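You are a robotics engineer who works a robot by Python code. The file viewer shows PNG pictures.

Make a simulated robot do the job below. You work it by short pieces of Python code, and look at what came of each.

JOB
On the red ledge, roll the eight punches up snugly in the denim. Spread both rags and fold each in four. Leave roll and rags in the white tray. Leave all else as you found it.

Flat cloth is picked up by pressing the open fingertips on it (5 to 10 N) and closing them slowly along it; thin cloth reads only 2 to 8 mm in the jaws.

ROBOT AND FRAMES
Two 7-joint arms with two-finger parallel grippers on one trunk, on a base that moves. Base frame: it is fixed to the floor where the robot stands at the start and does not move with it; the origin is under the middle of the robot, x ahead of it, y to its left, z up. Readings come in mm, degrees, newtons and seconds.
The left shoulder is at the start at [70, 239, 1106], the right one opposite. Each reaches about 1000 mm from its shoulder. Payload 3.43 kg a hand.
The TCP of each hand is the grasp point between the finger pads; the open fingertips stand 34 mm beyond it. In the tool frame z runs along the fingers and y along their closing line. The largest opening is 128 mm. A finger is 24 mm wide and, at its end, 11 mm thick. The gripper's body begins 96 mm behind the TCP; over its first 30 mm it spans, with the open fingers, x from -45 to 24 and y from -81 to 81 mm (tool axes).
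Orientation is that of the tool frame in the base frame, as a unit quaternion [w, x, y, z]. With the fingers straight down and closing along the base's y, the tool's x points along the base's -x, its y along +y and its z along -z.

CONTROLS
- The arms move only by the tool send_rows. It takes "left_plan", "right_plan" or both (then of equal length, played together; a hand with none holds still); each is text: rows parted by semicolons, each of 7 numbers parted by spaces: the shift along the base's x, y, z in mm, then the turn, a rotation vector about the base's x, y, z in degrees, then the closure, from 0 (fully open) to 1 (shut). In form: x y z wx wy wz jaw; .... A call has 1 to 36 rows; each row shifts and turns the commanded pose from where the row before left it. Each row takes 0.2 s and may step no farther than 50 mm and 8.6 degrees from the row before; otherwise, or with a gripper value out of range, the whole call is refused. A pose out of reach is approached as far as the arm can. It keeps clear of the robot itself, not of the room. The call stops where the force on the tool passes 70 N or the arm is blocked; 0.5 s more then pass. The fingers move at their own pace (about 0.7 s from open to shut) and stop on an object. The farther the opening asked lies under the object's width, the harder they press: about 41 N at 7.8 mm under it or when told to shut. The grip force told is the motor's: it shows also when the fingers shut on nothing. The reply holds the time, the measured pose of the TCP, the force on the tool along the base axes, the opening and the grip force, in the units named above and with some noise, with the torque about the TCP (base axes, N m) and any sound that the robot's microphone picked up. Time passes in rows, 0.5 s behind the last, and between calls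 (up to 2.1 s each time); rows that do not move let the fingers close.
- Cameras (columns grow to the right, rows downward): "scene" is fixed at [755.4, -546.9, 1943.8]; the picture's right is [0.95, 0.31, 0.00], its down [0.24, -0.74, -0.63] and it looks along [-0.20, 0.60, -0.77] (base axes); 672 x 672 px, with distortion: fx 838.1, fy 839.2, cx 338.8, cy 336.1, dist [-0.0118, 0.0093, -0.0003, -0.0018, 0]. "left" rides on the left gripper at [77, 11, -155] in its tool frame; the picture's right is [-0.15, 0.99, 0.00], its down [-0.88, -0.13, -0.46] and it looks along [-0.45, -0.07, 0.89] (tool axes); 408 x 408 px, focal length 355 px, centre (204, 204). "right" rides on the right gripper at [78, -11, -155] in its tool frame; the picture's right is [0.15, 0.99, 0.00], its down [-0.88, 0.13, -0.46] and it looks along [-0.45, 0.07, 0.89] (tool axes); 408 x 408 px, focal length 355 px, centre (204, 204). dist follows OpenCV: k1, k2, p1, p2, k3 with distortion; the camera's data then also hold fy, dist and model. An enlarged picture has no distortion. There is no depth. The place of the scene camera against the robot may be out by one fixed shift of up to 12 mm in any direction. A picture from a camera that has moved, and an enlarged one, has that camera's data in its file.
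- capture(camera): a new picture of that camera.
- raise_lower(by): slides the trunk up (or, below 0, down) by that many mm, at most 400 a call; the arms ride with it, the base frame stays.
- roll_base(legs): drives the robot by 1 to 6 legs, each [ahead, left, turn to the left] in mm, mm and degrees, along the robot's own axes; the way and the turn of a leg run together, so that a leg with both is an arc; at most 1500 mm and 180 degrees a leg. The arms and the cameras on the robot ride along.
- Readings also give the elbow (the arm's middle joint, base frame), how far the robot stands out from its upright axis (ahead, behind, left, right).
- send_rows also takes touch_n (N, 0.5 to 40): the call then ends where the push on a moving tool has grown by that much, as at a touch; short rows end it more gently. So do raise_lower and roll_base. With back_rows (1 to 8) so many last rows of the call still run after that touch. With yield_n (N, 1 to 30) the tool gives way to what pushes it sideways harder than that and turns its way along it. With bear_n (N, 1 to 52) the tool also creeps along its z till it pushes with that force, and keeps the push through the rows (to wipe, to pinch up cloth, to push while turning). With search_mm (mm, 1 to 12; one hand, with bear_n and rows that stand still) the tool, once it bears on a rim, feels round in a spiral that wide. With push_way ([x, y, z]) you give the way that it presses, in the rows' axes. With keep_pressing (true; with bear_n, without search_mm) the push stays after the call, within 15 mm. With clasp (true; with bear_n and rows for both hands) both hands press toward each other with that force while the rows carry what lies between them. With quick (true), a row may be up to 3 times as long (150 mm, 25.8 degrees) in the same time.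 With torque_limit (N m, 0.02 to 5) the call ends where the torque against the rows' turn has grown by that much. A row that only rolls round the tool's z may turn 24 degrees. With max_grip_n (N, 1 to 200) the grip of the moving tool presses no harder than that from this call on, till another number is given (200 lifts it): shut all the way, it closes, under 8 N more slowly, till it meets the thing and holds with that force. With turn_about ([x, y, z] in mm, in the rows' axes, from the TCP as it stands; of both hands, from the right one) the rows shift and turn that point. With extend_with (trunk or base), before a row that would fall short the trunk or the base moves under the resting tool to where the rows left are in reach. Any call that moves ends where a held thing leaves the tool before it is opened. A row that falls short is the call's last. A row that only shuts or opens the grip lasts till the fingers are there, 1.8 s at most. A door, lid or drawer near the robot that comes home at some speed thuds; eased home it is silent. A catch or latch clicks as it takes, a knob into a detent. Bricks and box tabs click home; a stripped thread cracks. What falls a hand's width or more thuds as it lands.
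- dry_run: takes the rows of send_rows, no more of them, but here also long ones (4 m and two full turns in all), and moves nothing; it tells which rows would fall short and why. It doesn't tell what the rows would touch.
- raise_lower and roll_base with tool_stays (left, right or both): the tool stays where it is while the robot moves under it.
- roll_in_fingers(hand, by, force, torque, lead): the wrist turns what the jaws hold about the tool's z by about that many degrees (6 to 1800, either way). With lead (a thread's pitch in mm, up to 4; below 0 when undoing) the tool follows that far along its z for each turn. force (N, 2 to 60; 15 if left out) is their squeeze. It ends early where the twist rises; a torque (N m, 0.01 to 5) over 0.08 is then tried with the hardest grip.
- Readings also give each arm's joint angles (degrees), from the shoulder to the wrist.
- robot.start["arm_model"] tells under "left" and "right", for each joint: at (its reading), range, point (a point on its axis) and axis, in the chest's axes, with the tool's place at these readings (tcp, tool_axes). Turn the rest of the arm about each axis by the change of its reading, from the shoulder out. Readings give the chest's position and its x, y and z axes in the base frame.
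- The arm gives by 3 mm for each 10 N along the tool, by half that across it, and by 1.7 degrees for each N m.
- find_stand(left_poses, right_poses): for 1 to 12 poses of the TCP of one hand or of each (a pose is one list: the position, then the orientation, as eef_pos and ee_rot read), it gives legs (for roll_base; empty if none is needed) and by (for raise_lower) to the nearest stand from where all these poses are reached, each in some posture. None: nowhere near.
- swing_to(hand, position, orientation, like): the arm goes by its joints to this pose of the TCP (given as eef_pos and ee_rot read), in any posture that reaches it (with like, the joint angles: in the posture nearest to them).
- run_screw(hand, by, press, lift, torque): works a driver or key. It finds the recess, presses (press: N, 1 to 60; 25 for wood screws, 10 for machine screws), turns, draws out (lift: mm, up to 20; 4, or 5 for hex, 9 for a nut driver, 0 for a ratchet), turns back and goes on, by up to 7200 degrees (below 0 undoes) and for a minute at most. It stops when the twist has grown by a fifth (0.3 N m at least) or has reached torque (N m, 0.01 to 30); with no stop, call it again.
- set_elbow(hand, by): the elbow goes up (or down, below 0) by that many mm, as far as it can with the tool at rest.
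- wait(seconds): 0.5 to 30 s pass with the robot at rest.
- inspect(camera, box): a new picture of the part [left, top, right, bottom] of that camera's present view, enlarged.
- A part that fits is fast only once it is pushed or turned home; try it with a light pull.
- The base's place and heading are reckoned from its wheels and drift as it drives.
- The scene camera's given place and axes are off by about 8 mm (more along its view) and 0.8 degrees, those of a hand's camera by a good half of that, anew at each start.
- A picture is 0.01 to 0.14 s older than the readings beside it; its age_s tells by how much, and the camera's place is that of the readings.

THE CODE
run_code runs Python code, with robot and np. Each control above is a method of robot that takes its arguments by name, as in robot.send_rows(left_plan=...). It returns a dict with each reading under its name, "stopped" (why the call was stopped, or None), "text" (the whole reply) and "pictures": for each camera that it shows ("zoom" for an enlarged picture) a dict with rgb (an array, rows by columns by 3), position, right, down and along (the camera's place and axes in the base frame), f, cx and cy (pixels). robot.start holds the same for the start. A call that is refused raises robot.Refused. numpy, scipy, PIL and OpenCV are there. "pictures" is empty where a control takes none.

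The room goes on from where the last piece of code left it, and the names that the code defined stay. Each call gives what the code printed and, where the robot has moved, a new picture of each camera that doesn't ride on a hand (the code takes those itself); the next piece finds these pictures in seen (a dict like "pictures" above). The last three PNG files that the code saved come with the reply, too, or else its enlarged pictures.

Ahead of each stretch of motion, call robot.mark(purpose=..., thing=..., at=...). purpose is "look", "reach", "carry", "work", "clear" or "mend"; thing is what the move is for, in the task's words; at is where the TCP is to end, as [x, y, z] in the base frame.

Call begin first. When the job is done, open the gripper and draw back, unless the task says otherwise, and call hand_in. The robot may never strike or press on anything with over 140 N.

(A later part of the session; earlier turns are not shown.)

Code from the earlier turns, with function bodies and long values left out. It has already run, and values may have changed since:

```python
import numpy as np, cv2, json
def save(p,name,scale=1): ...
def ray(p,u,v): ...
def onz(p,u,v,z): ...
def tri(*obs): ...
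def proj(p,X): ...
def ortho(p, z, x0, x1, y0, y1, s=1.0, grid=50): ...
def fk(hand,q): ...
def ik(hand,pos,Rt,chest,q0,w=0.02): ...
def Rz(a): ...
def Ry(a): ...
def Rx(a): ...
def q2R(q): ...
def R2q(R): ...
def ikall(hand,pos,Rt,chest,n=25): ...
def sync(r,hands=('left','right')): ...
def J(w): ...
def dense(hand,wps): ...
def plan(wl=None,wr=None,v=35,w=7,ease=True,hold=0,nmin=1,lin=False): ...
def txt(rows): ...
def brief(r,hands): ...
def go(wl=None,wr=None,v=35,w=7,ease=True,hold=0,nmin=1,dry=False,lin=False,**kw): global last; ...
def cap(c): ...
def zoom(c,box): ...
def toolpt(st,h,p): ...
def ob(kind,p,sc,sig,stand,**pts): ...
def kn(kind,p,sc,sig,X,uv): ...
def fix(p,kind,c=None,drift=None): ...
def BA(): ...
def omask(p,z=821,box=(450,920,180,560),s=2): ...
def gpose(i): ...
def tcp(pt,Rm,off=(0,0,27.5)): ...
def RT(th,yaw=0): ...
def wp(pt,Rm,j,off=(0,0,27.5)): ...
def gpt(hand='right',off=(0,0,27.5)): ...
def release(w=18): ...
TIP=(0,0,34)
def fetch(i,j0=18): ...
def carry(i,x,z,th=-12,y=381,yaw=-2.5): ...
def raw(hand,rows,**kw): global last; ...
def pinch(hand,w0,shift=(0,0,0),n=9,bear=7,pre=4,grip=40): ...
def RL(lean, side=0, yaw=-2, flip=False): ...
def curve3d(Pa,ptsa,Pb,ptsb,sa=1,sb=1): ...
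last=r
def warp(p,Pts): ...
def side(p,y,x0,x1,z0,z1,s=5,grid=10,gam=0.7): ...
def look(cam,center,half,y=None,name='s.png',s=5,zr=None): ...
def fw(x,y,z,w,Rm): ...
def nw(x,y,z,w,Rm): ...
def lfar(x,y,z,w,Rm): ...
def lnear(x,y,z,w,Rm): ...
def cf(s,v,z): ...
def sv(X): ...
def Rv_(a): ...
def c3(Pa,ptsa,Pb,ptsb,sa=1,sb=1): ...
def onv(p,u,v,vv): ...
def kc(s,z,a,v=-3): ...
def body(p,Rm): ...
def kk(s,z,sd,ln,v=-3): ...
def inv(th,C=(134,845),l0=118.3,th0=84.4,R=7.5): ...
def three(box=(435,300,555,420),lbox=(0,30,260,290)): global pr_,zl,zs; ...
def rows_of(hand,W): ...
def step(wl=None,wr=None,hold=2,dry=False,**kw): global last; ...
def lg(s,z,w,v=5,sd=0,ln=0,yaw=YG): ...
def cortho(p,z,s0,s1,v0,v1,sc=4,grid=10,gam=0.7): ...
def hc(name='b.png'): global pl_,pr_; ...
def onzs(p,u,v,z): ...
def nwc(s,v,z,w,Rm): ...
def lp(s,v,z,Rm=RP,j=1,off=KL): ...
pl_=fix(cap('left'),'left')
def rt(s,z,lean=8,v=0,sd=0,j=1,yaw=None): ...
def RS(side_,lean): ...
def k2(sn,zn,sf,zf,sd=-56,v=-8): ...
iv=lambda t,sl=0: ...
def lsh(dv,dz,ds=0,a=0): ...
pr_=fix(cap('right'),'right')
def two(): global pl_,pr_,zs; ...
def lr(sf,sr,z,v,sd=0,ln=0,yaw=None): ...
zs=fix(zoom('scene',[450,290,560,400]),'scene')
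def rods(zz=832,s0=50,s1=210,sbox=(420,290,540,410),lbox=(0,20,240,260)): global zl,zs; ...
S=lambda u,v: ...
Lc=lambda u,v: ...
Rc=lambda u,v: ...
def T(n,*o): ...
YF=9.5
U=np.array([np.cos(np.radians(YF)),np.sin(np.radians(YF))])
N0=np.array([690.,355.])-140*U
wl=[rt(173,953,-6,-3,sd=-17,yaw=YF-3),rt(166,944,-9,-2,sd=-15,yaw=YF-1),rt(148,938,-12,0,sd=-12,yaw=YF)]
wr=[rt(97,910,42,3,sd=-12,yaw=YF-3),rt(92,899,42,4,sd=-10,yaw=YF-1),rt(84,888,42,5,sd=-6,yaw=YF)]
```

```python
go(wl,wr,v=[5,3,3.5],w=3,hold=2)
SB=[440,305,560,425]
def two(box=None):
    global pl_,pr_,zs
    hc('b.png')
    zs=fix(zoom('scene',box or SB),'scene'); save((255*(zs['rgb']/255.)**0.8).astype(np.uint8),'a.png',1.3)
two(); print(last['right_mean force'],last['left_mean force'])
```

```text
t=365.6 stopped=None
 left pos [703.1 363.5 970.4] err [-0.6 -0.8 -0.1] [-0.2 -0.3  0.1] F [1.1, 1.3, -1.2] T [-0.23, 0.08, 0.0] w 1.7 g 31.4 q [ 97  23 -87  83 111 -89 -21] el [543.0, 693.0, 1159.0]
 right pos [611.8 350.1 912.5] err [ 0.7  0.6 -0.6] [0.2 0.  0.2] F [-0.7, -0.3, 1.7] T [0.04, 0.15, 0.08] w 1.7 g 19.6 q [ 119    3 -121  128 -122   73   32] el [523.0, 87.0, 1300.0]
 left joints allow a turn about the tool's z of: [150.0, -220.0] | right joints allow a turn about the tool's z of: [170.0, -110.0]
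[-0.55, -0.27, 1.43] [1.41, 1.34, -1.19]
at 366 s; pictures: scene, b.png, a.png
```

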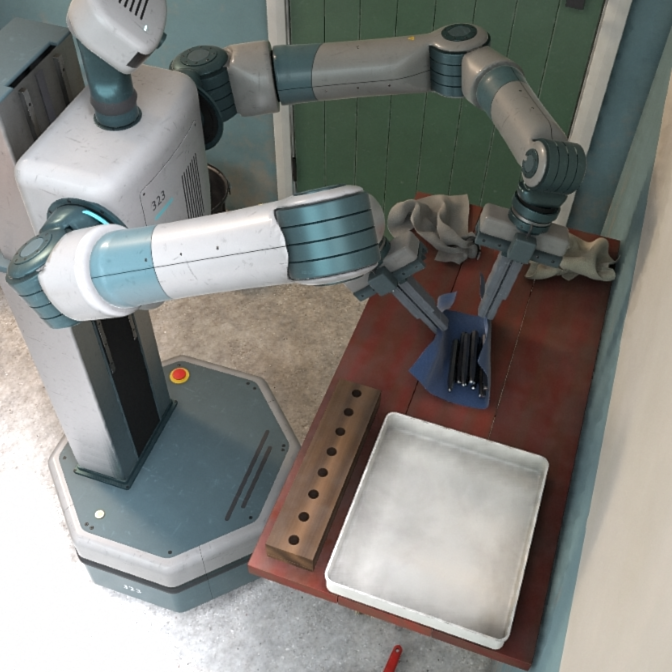

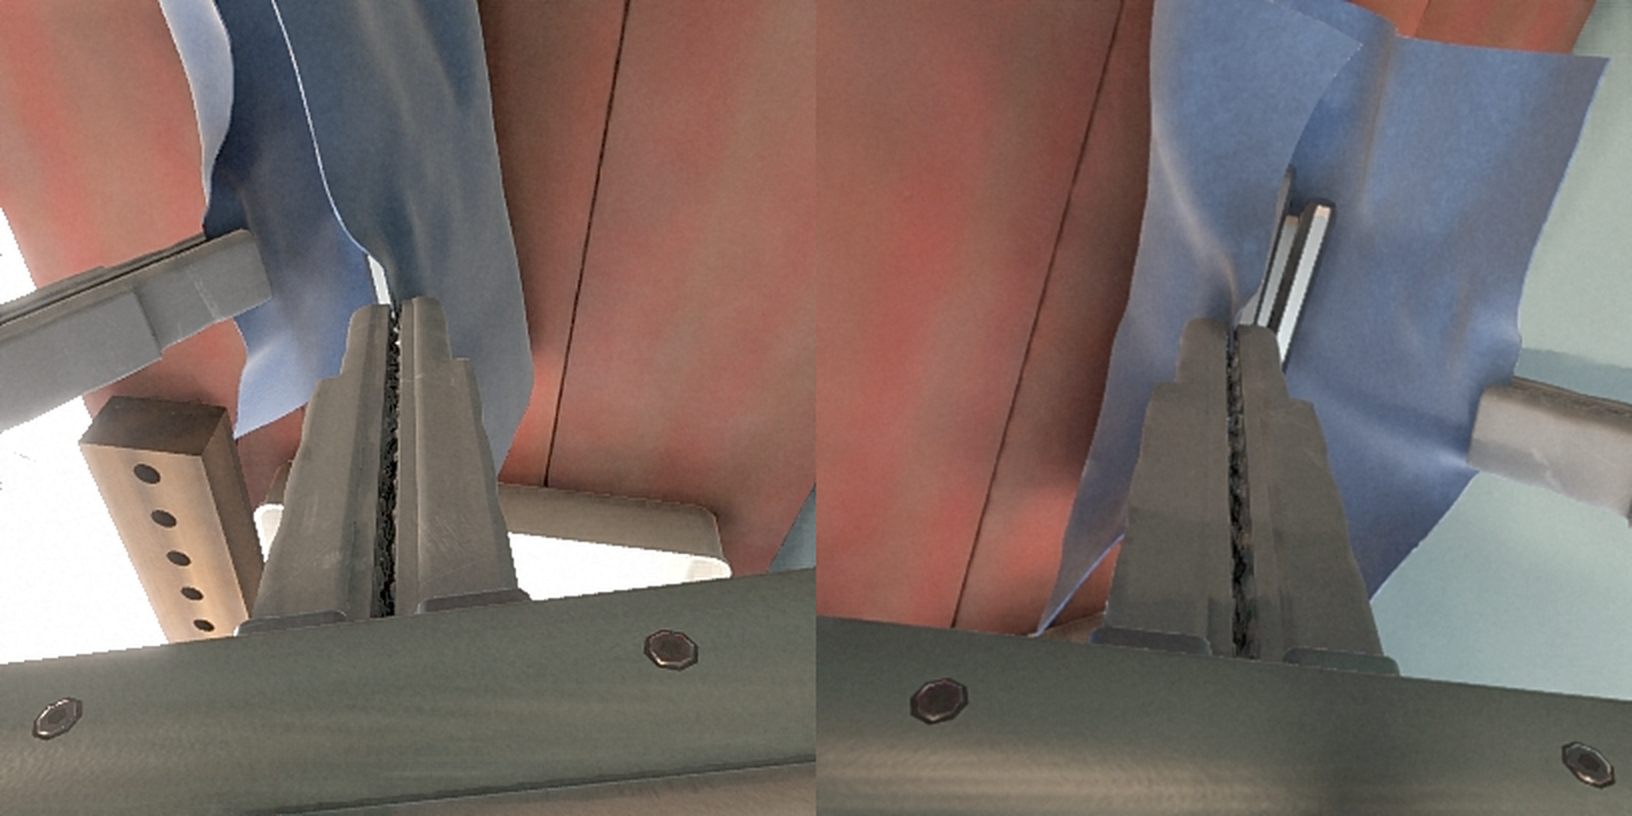

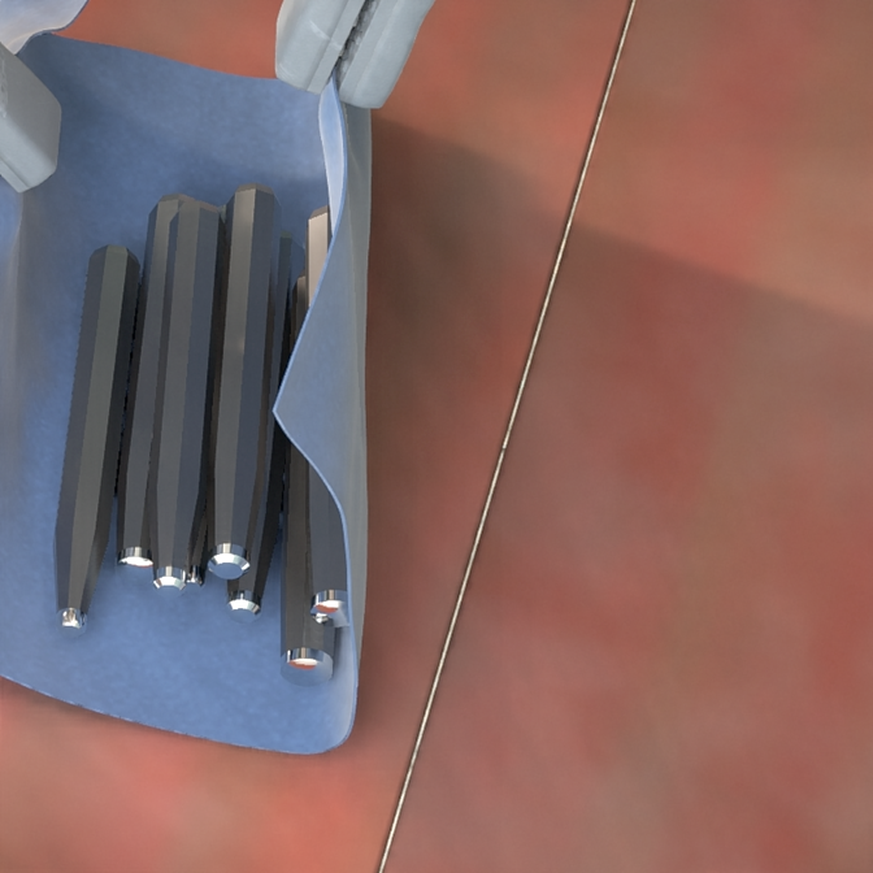

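```python
zs=fix(zoom('scene',[430,305,550,425]),'scene')
save(np.hstack([cortho(zs,828,60,210,-130,110,4),cortho(zs,840,60,210,-130,110,4)]),'b.png',1)
zr=fix(zoom('right',[190,60,320,190]),'right'); save((255*(zr['rgb']/255.)**0.7).astype(np.uint8),'c.png',2)
z2=fix(zoom('scene',[440,360,500,420]),'scene'); save((255*(z2['rgb']/255.)**0.7).astype(np.uint8),'a.png',1.3)
```

```text
at 366 s; pictures: b.png, c.png, a.png
```

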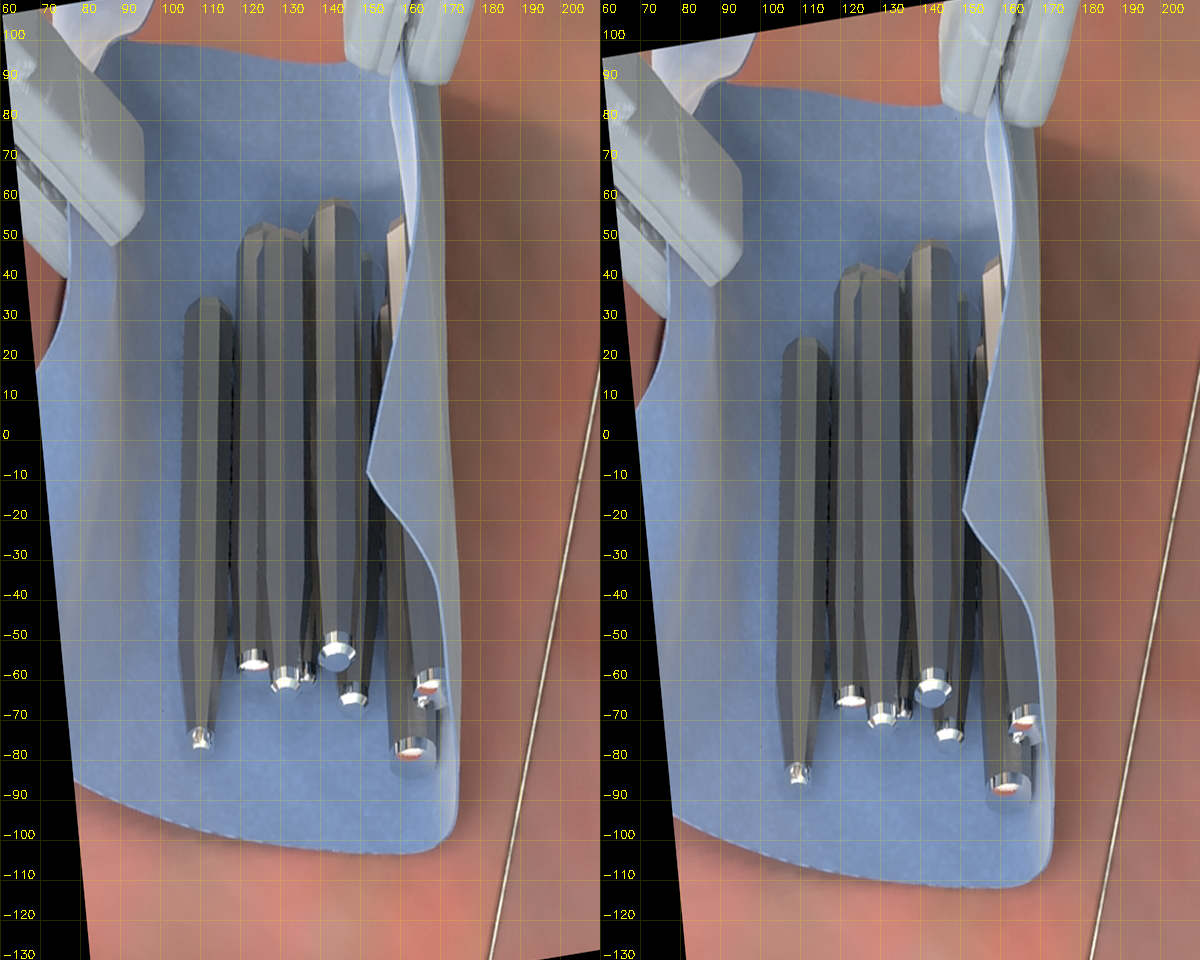

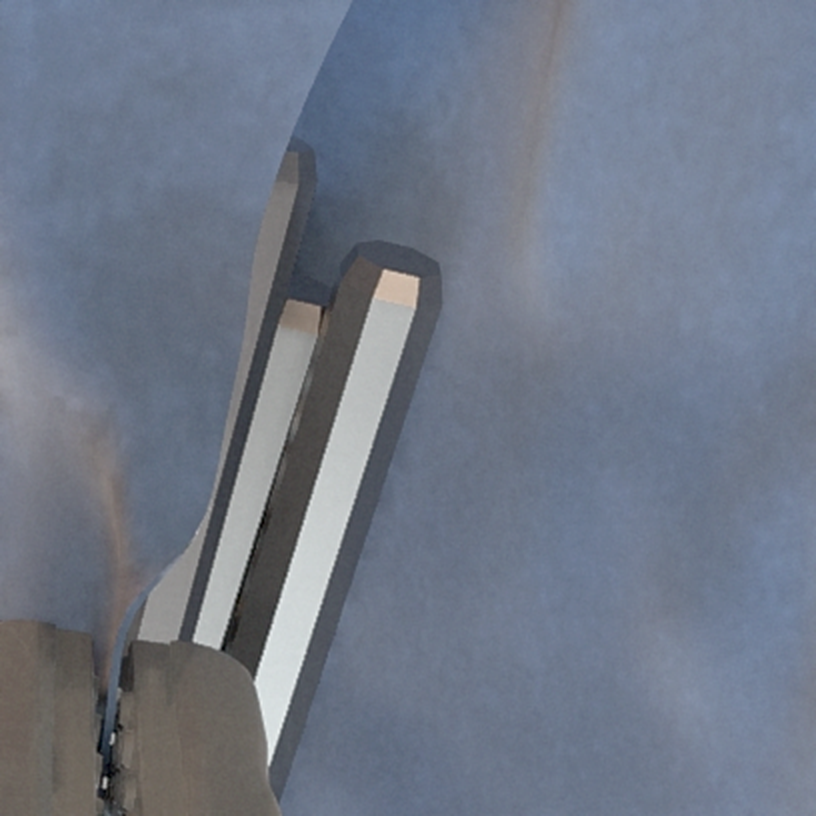

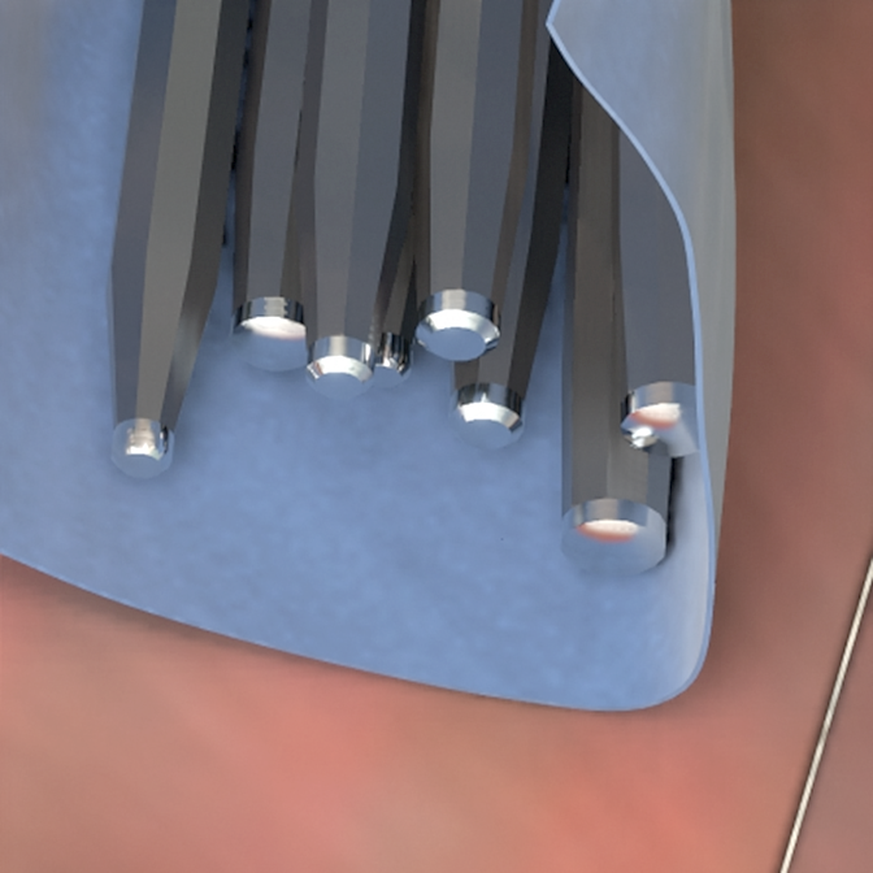

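```python
wl=[rt(133,937,-14,1,sd=-12,yaw=YF),rt(118,933,-16,1,sd=-12,yaw=YF)]
wr=[rt(80,886,42,5,sd=-4,yaw=YF),rt(76,884,42,5,sd=-2,yaw=YF)]
go(wl,wr,v=4,w=3,hold=2)
two([430,305,550,425]); print(last['right_mean force'],last['left_mean force'])
```

```text
t=368.0 stopped=None
 left pos [675.6 359.3 965.5] err [-0.7 -1.3  0.5] [0.3 0.  0.1] F [1.8, 1.7, -0.4] T [-0.25, 0.14, 0.03] w 1.7 g 31.1 q [ 96  23 -86  85 114 -90 -19] el [543.1, 696.0, 1151.0]
 right pos [603.6 347.6 909.2] err [ 0.1  1.1 -0.1] [-0.   0.1  0.2] F [-0.4, -0.5, 0.6] T [0.06, 0.06, 0.1] w 1.7 g 19.3 q [ 118    5 -120  130 -125   73   35] el [527.0, 71.0, 1292.0]
 left joints allow a turn about the tool's z of: [150.0, -220.0] | right joints allow a turn about the tool's z of: [170.0, -110.0]
[-0.27, -0.57, 0.51] [1.53, 1.57, -0.33]
at 368 s; pictures: scene, b.png, a.png
```

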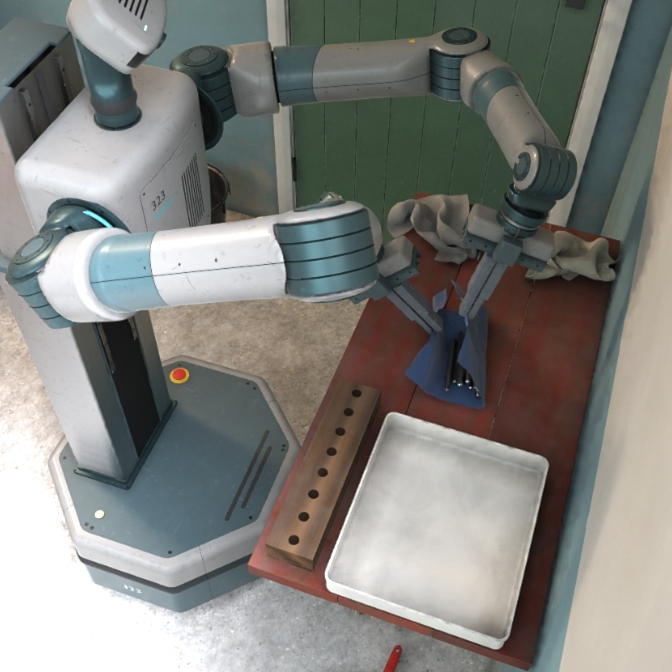

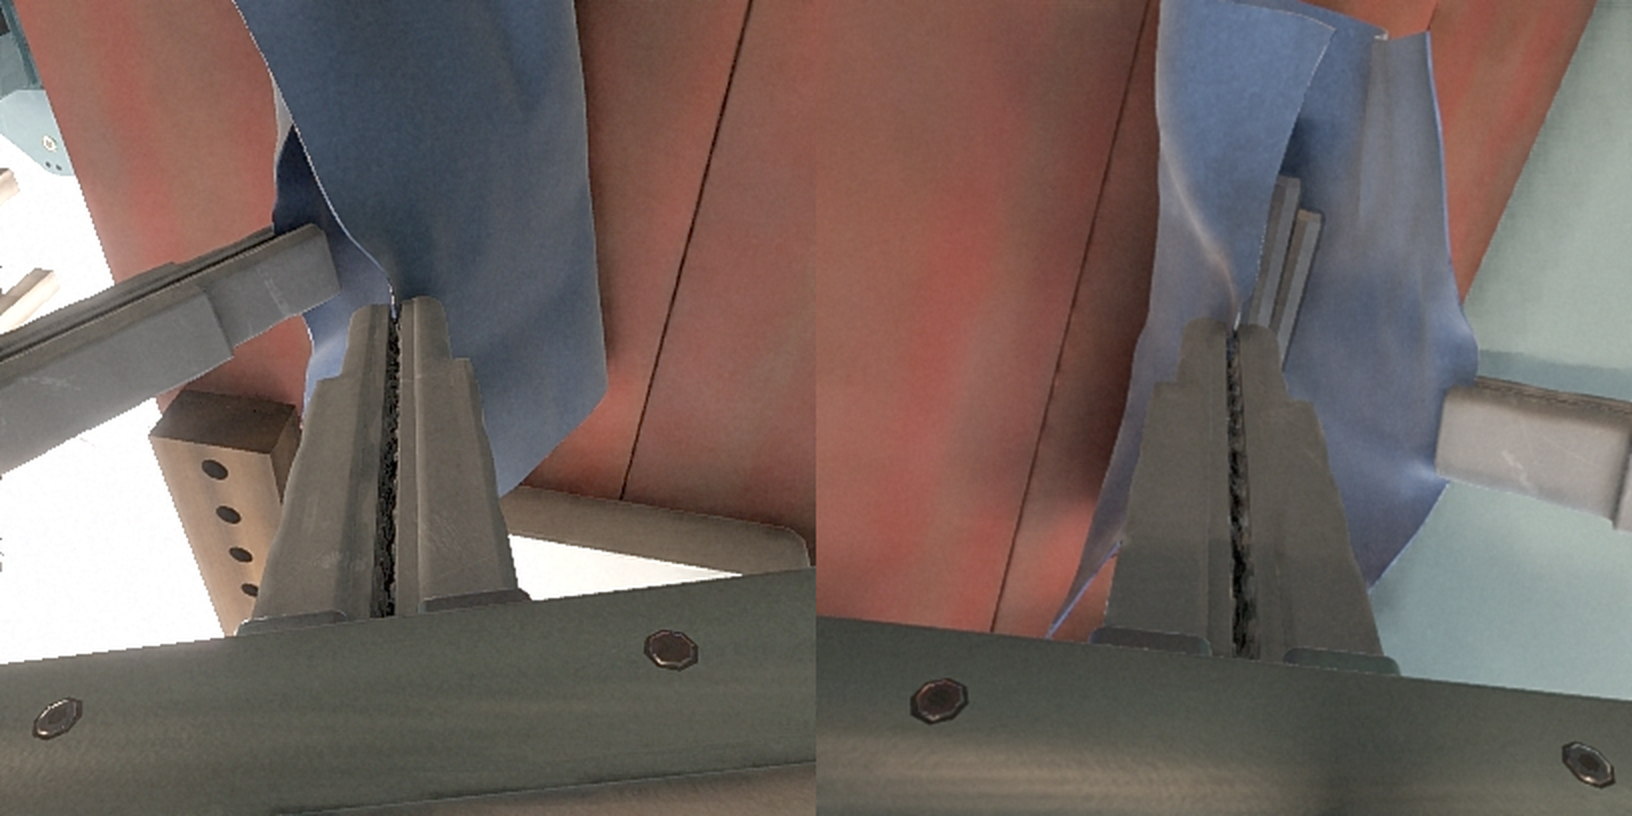

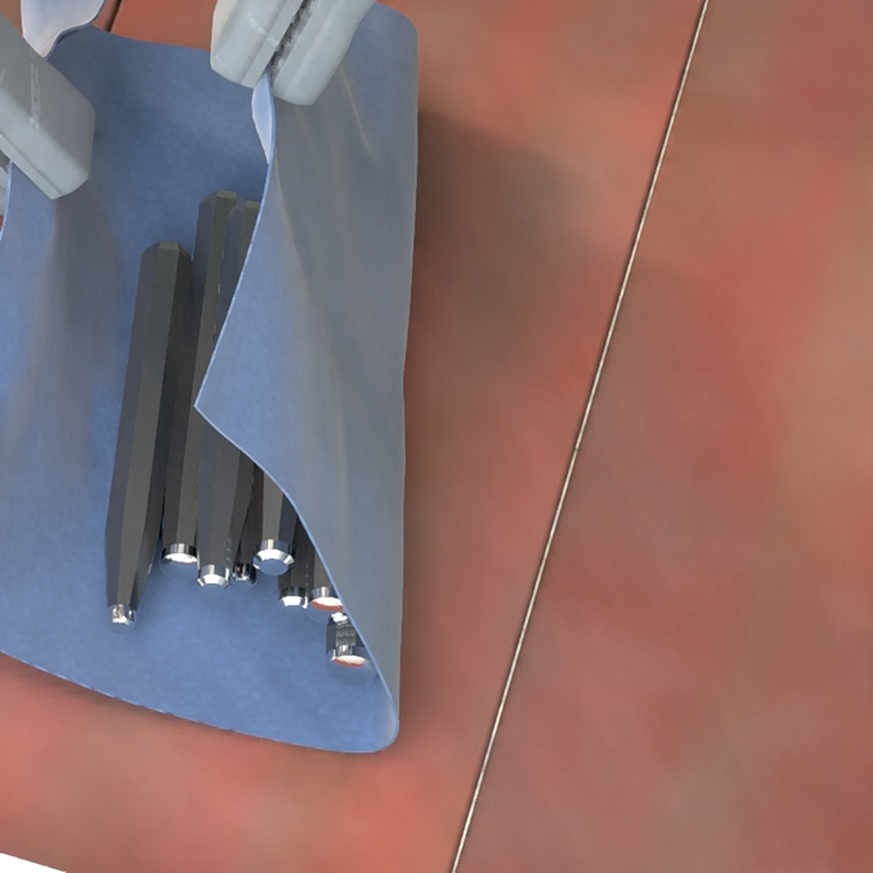

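```python
zs=fix(zoom('scene',[395,320,505,430]),'scene'); save((255*(zs['rgb']/255.)**0.8).astype(np.uint8),'a.png',1.5)
save(np.hstack([cortho(zs,822,20,200,-130,60,4),cortho(zs,828,20,200,-130,60,4)]),'b.png',1)
zr=fix(zoom('right',[90,220,210,340]),'right'); save((255*(zr['rgb']/255.)**0.7).astype(np.uint8),'c.png',2)
```

```text
at 368 s; pictures: a.png, b.png, c.png
```

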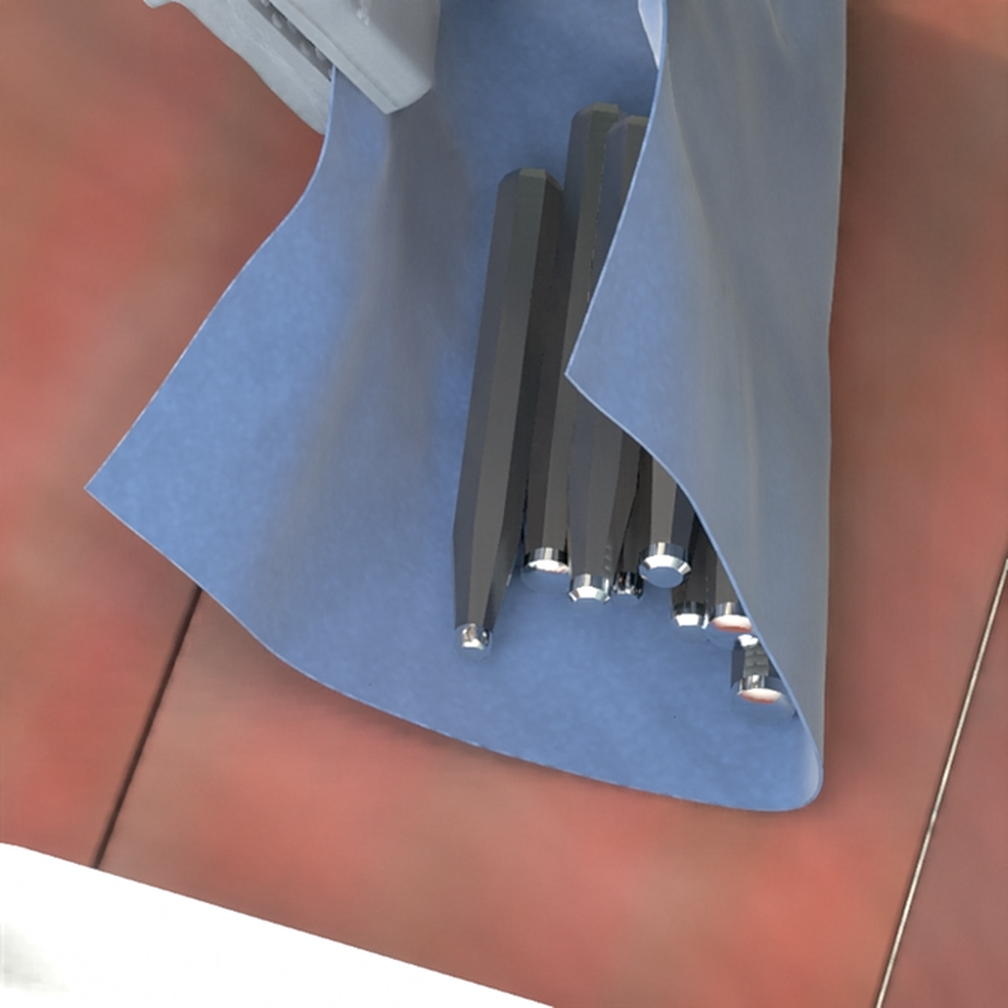

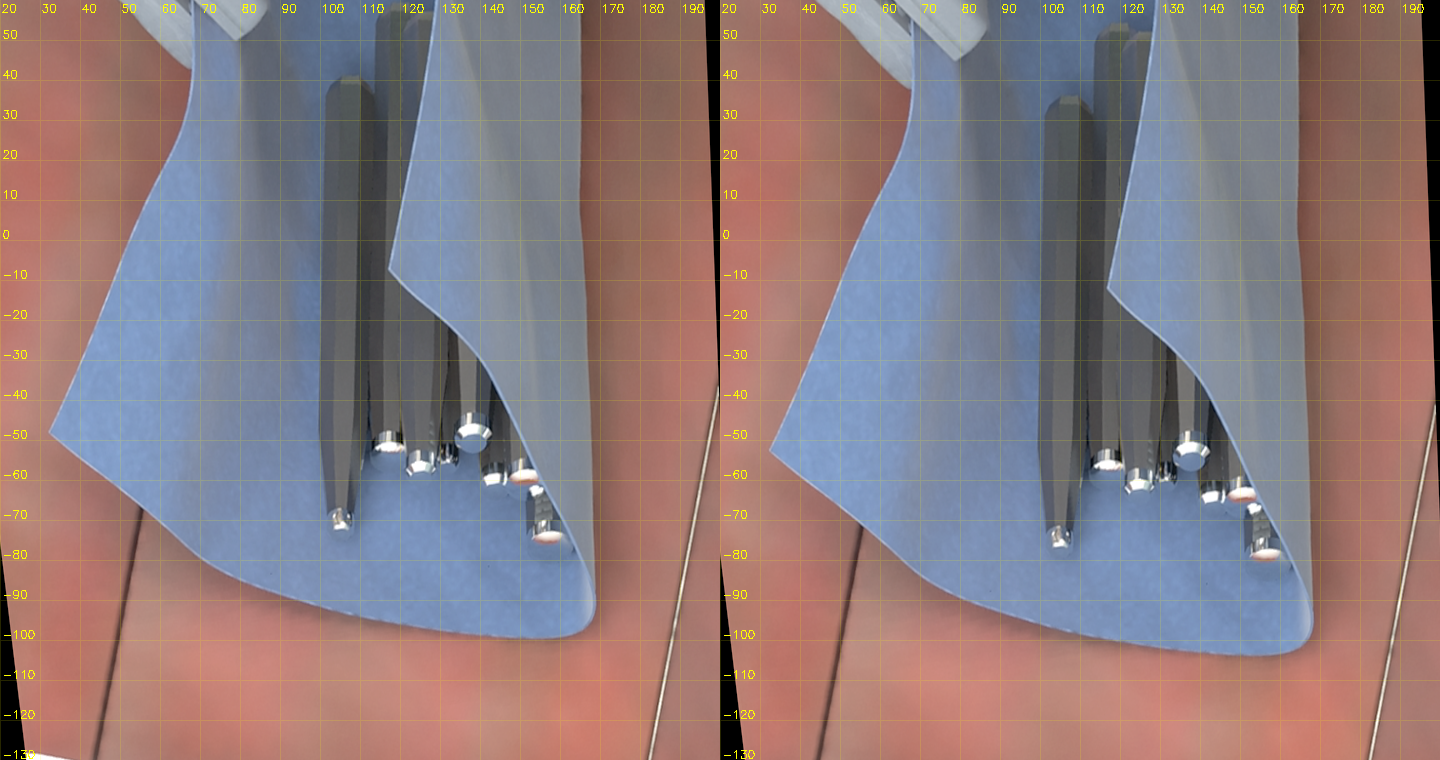

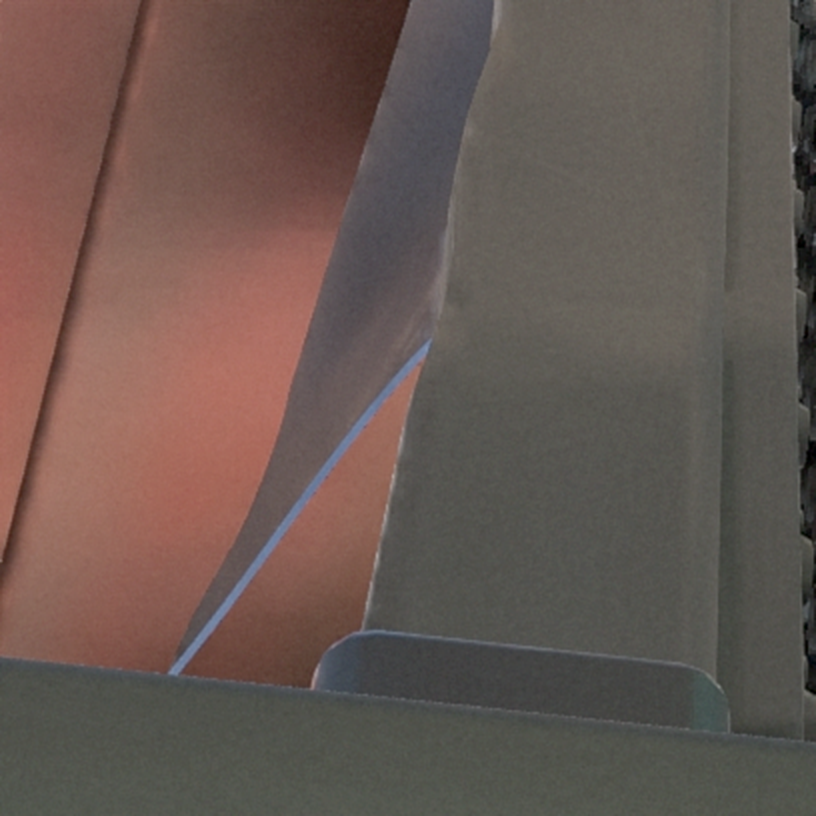

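```python
wl=[rt(109,942,-17,1,sd=-10,yaw=YF),rt(152,949,-10,1,sd=-6,yaw=YF),rt(200,938,-4,1,sd=-3,yaw=YF),rt(228,921,0,1,yaw=YF),rt(238,912,0,1,yaw=YF),rt(240,910,0,1,yaw=YF)]
wr=[rt(70,880,42,5,sd=0,yaw=YF),rt(78,883,41,5,yaw=YF),rt(94,884,38,5,yaw=YF),rt(114,876,34,5,yaw=YF),rt(130,864,31,5,yaw=YF),rt(138,854,30,5,yaw=YF)]
robot.mark(purpose='work',thing='denim and punches',at=[float(x) for x in wr[-1][0]])
go(wl,wr,v=[4,13,15,12,9,6],w=4,hold=2)
two([430,305,550,425]); print(last['right_mean force'],last['left_mean force'])
```

```text
t=372.3 stopped=None
 left pos [787.8 370.9 944.5] err [-0.7 -1.6  0.5] [-0.2  0.1 -0. ] F [-0.4, 0.9, 0.2] T [-0.18, -0.06, -0.02] w 1.7 g 31.1 q [ 99  13 -94  68  98 -92 -26] el [559.0, 625.0, 1169.0]
 right pos [670.3 356.6 883.1] err [-0.1 -0.2 -0.3] [ 0.2 -0.2  0. ] F [-1.2, -0.4, 1.0] T [0.04, 0.06, 0.05] w 1.7 g 19.6 q [ 115    7 -122  113 -111   58   15] el [536.0, 51.0, 1271.0]
 left joints allow a turn about the tool's z of: [140.0, -200.0] | right joints allow a turn about the tool's z of: [200.0, -200.0]
[-0.98, -0.47, 0.81] [-0.33, 0.87, 0.15]
at 372 s; pictures: scene, b.png, a.png
```

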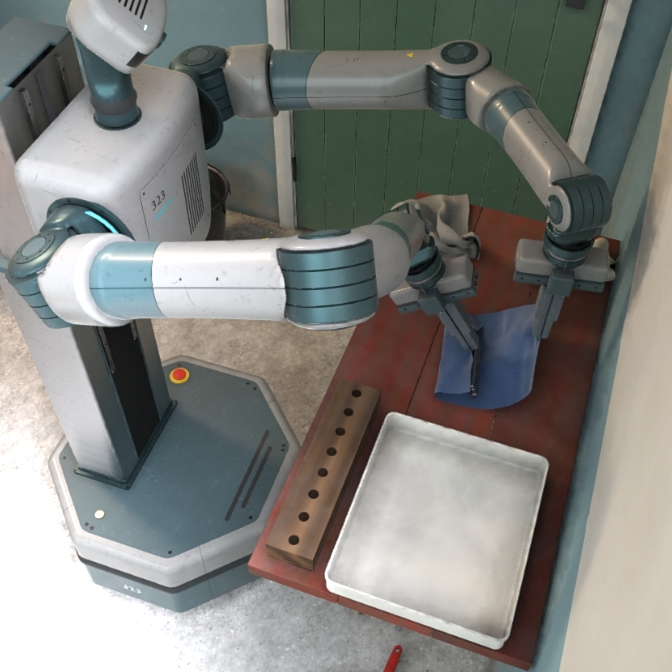

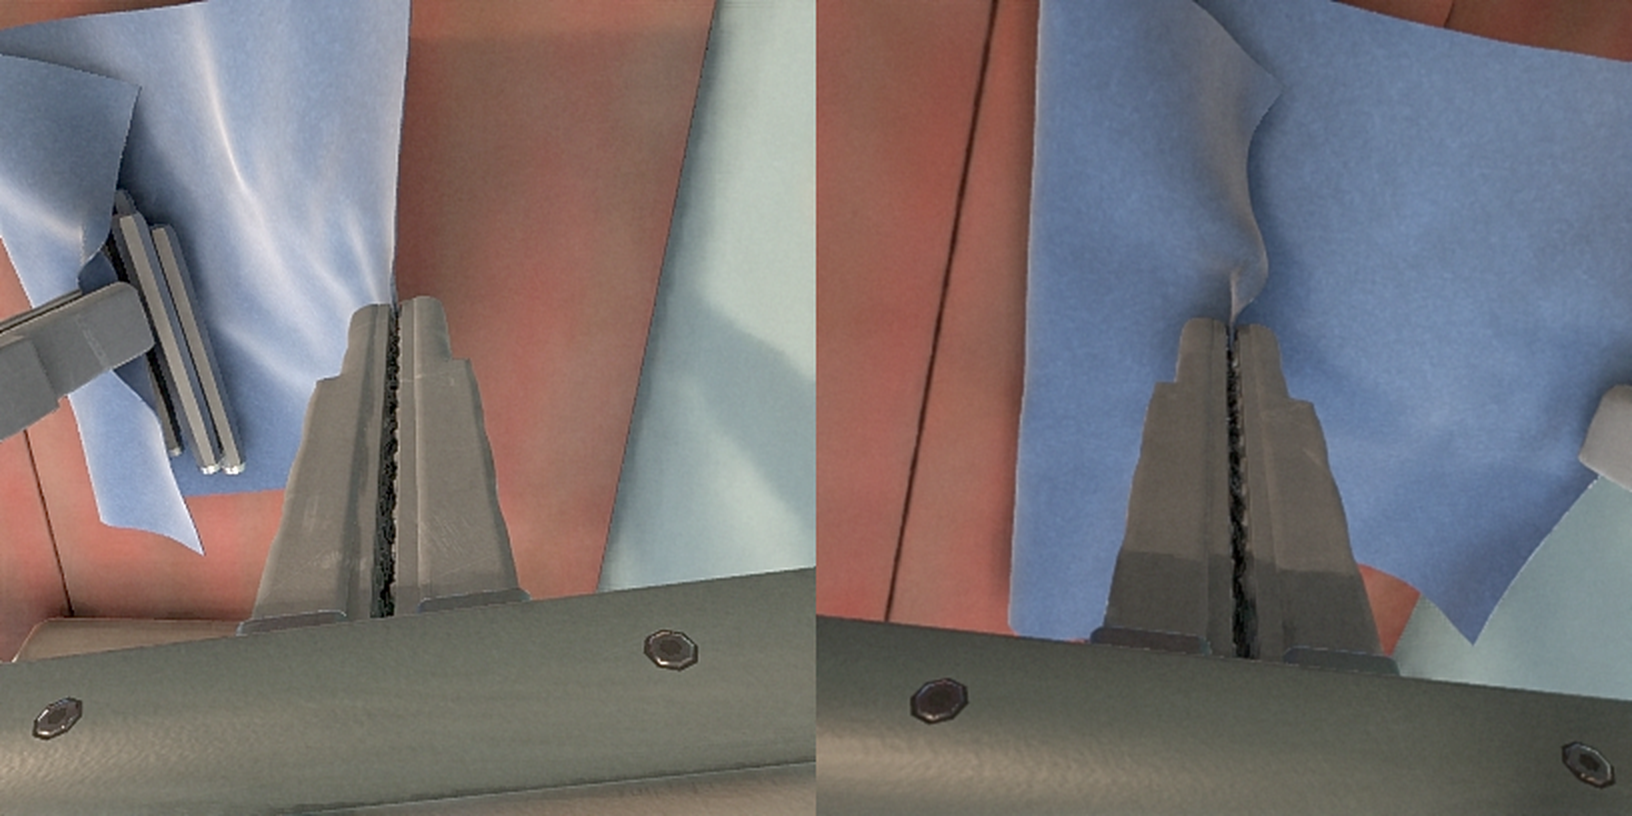

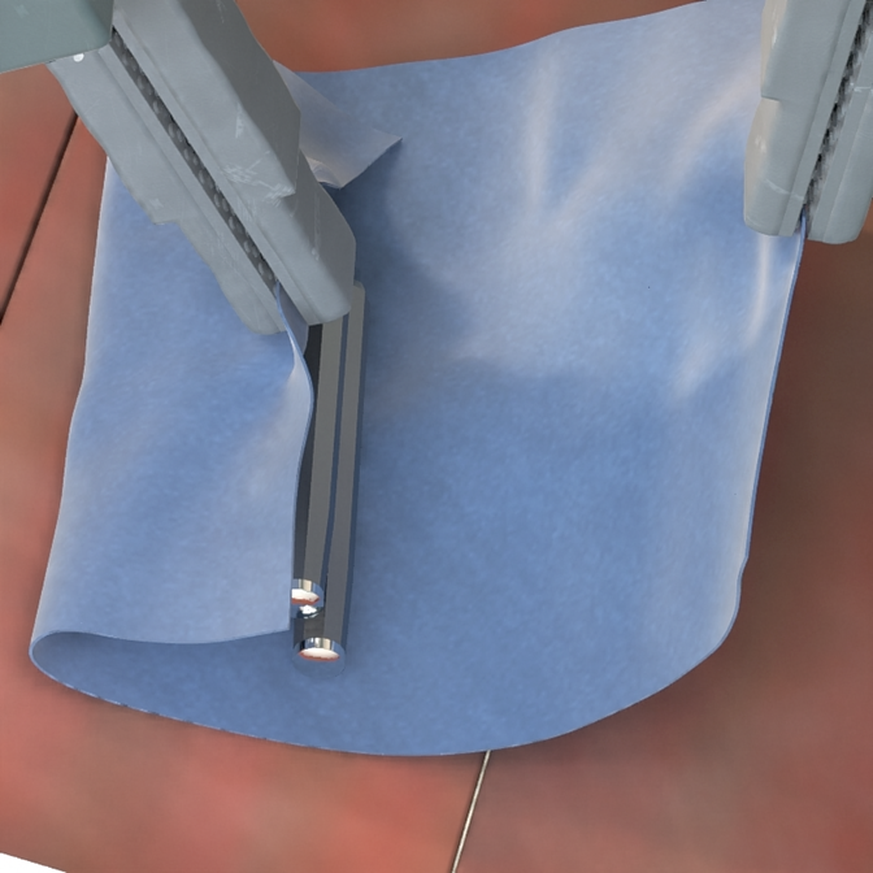

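```python
save(np.hstack([cortho(zs,832,60,220,-120,120,4),cortho(pr_,832,60,220,-120,120,4)]),'b.png',1)
T('B-',S(291,630),Lc(203,555)); T('B+',S(401,139),Lc(140,88),Rc(1278,93))
zl=fix(zoom('left',[0,20,200,290]),'left'); save((255*(zl['rgb']/255.)**0.7).astype(np.uint8),'c.png',2.2)
```

```text
B- [ 139.9 -100.2  866. ] [0.3, 0.3]
B+ [158.6  74.  830.5] [1.5, 0.5, 1.3]
at 372 s; pictures: b.png, c.png
```

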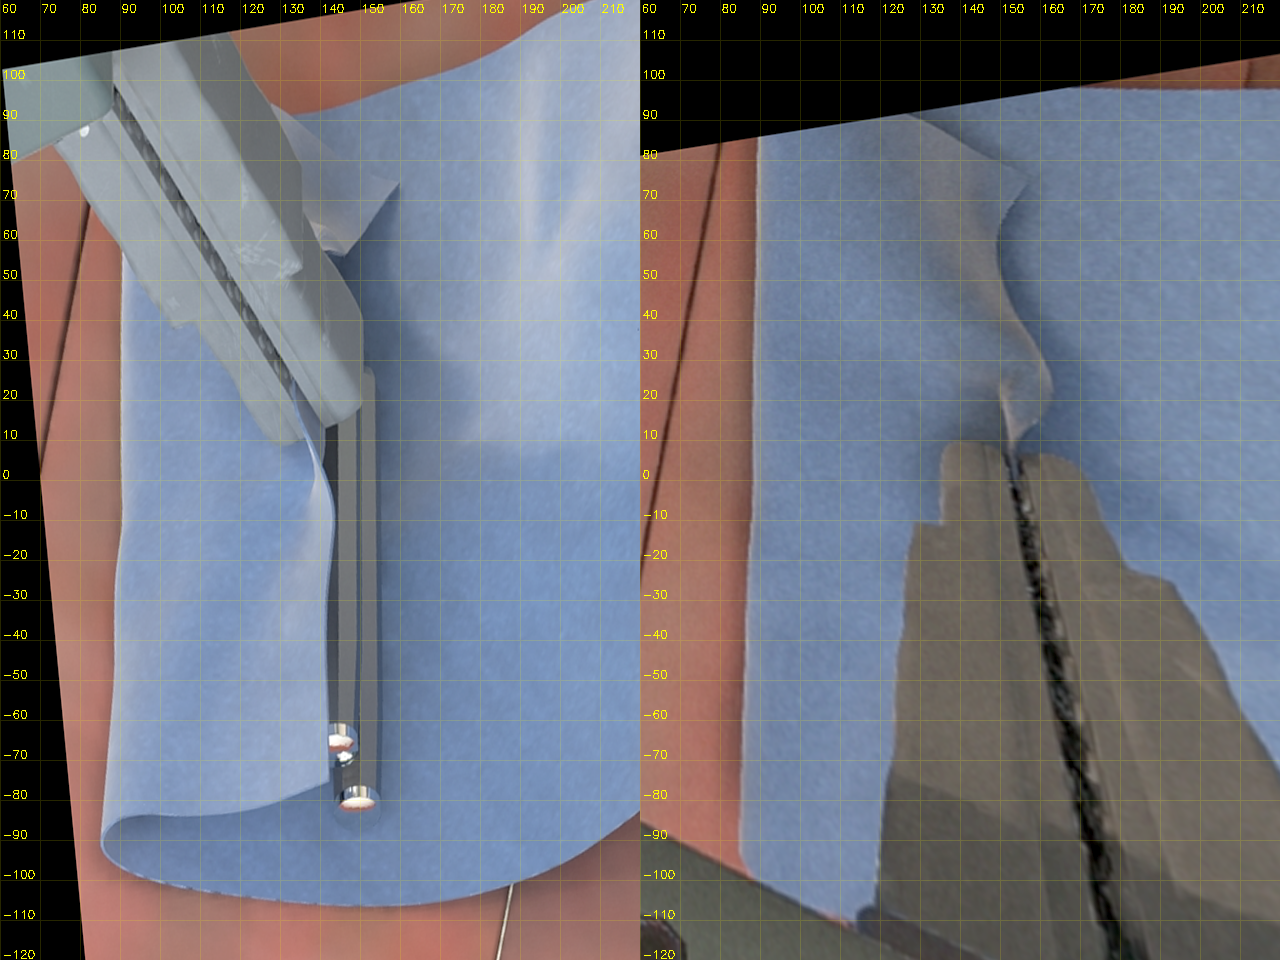

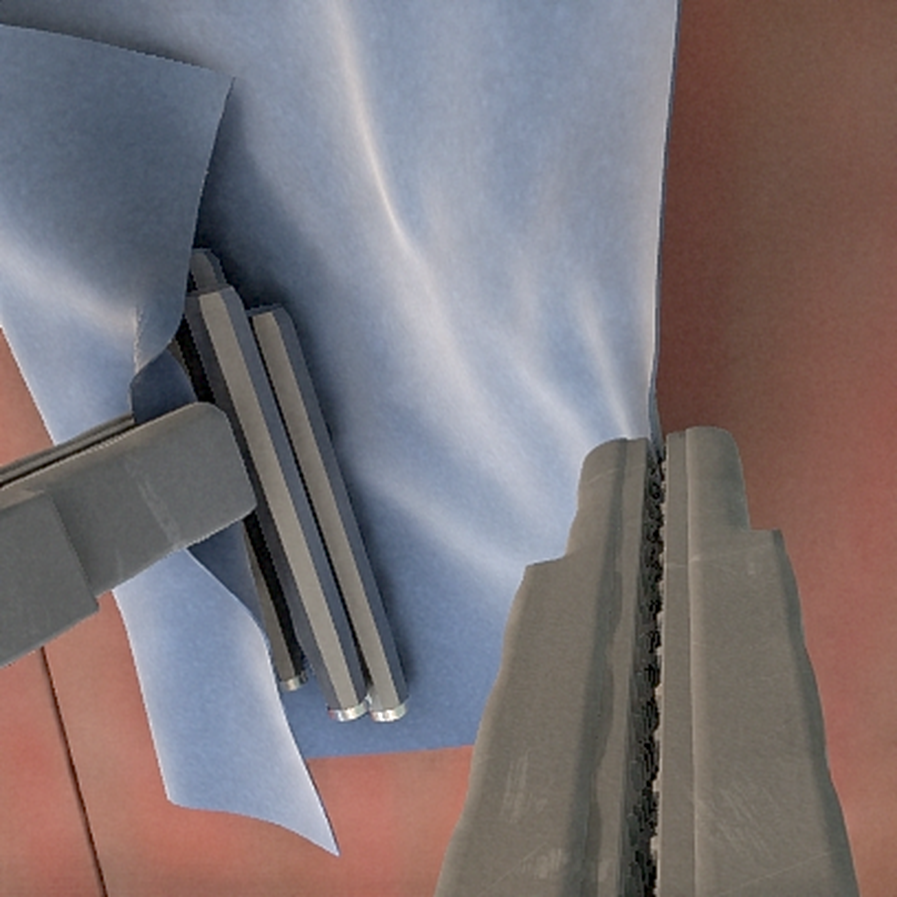

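```python
R30=RL(30,0,yaw=YF); p0=gpt('right',TIP); ey=R30[:,1]*np.sign(R30[:,1]@np.r_[U,0])
print(ey)
wr=[wp(p0+ey*7,R30,J(14),TIP),wp(p0+ey*16,R30,J(32),TIP),wp(p0+ey*17+np.array([0,0,22]),R30,J(36),TIP),
    lg(140,915,60,v=-60,sd=15,ln=18,yaw=YF),lg(125,900,84,v=-150,sd=35,ln=5,yaw=YF)]
robot.mark(purpose='clear',thing='denim',at=[float(x) for x in wr[-1][0]])
go(None,wr,v=[4,5,9,24,28],w=6,hold=1)
two([430,305,550,425])
```

```text
[0.9 0.1 0.5]
t=376.9 stopped=None
 right pos [700.8 185.5 927.4] err [ 0.6  0.6 -0.3] [ 0.4  0.1 -0.1] F [1.0, -2.3, 0.3] T [0.35, 0.14, 0.12] w 84.7 g 0.1 q [ 101   44 -104   98  -57   56  -55] el [467.0, -196.0, 1162.0]
 right joints allow a turn about the tool's z of: [260.0, -120.0]
at 377 s; pictures: scene, b.png, a.png
```

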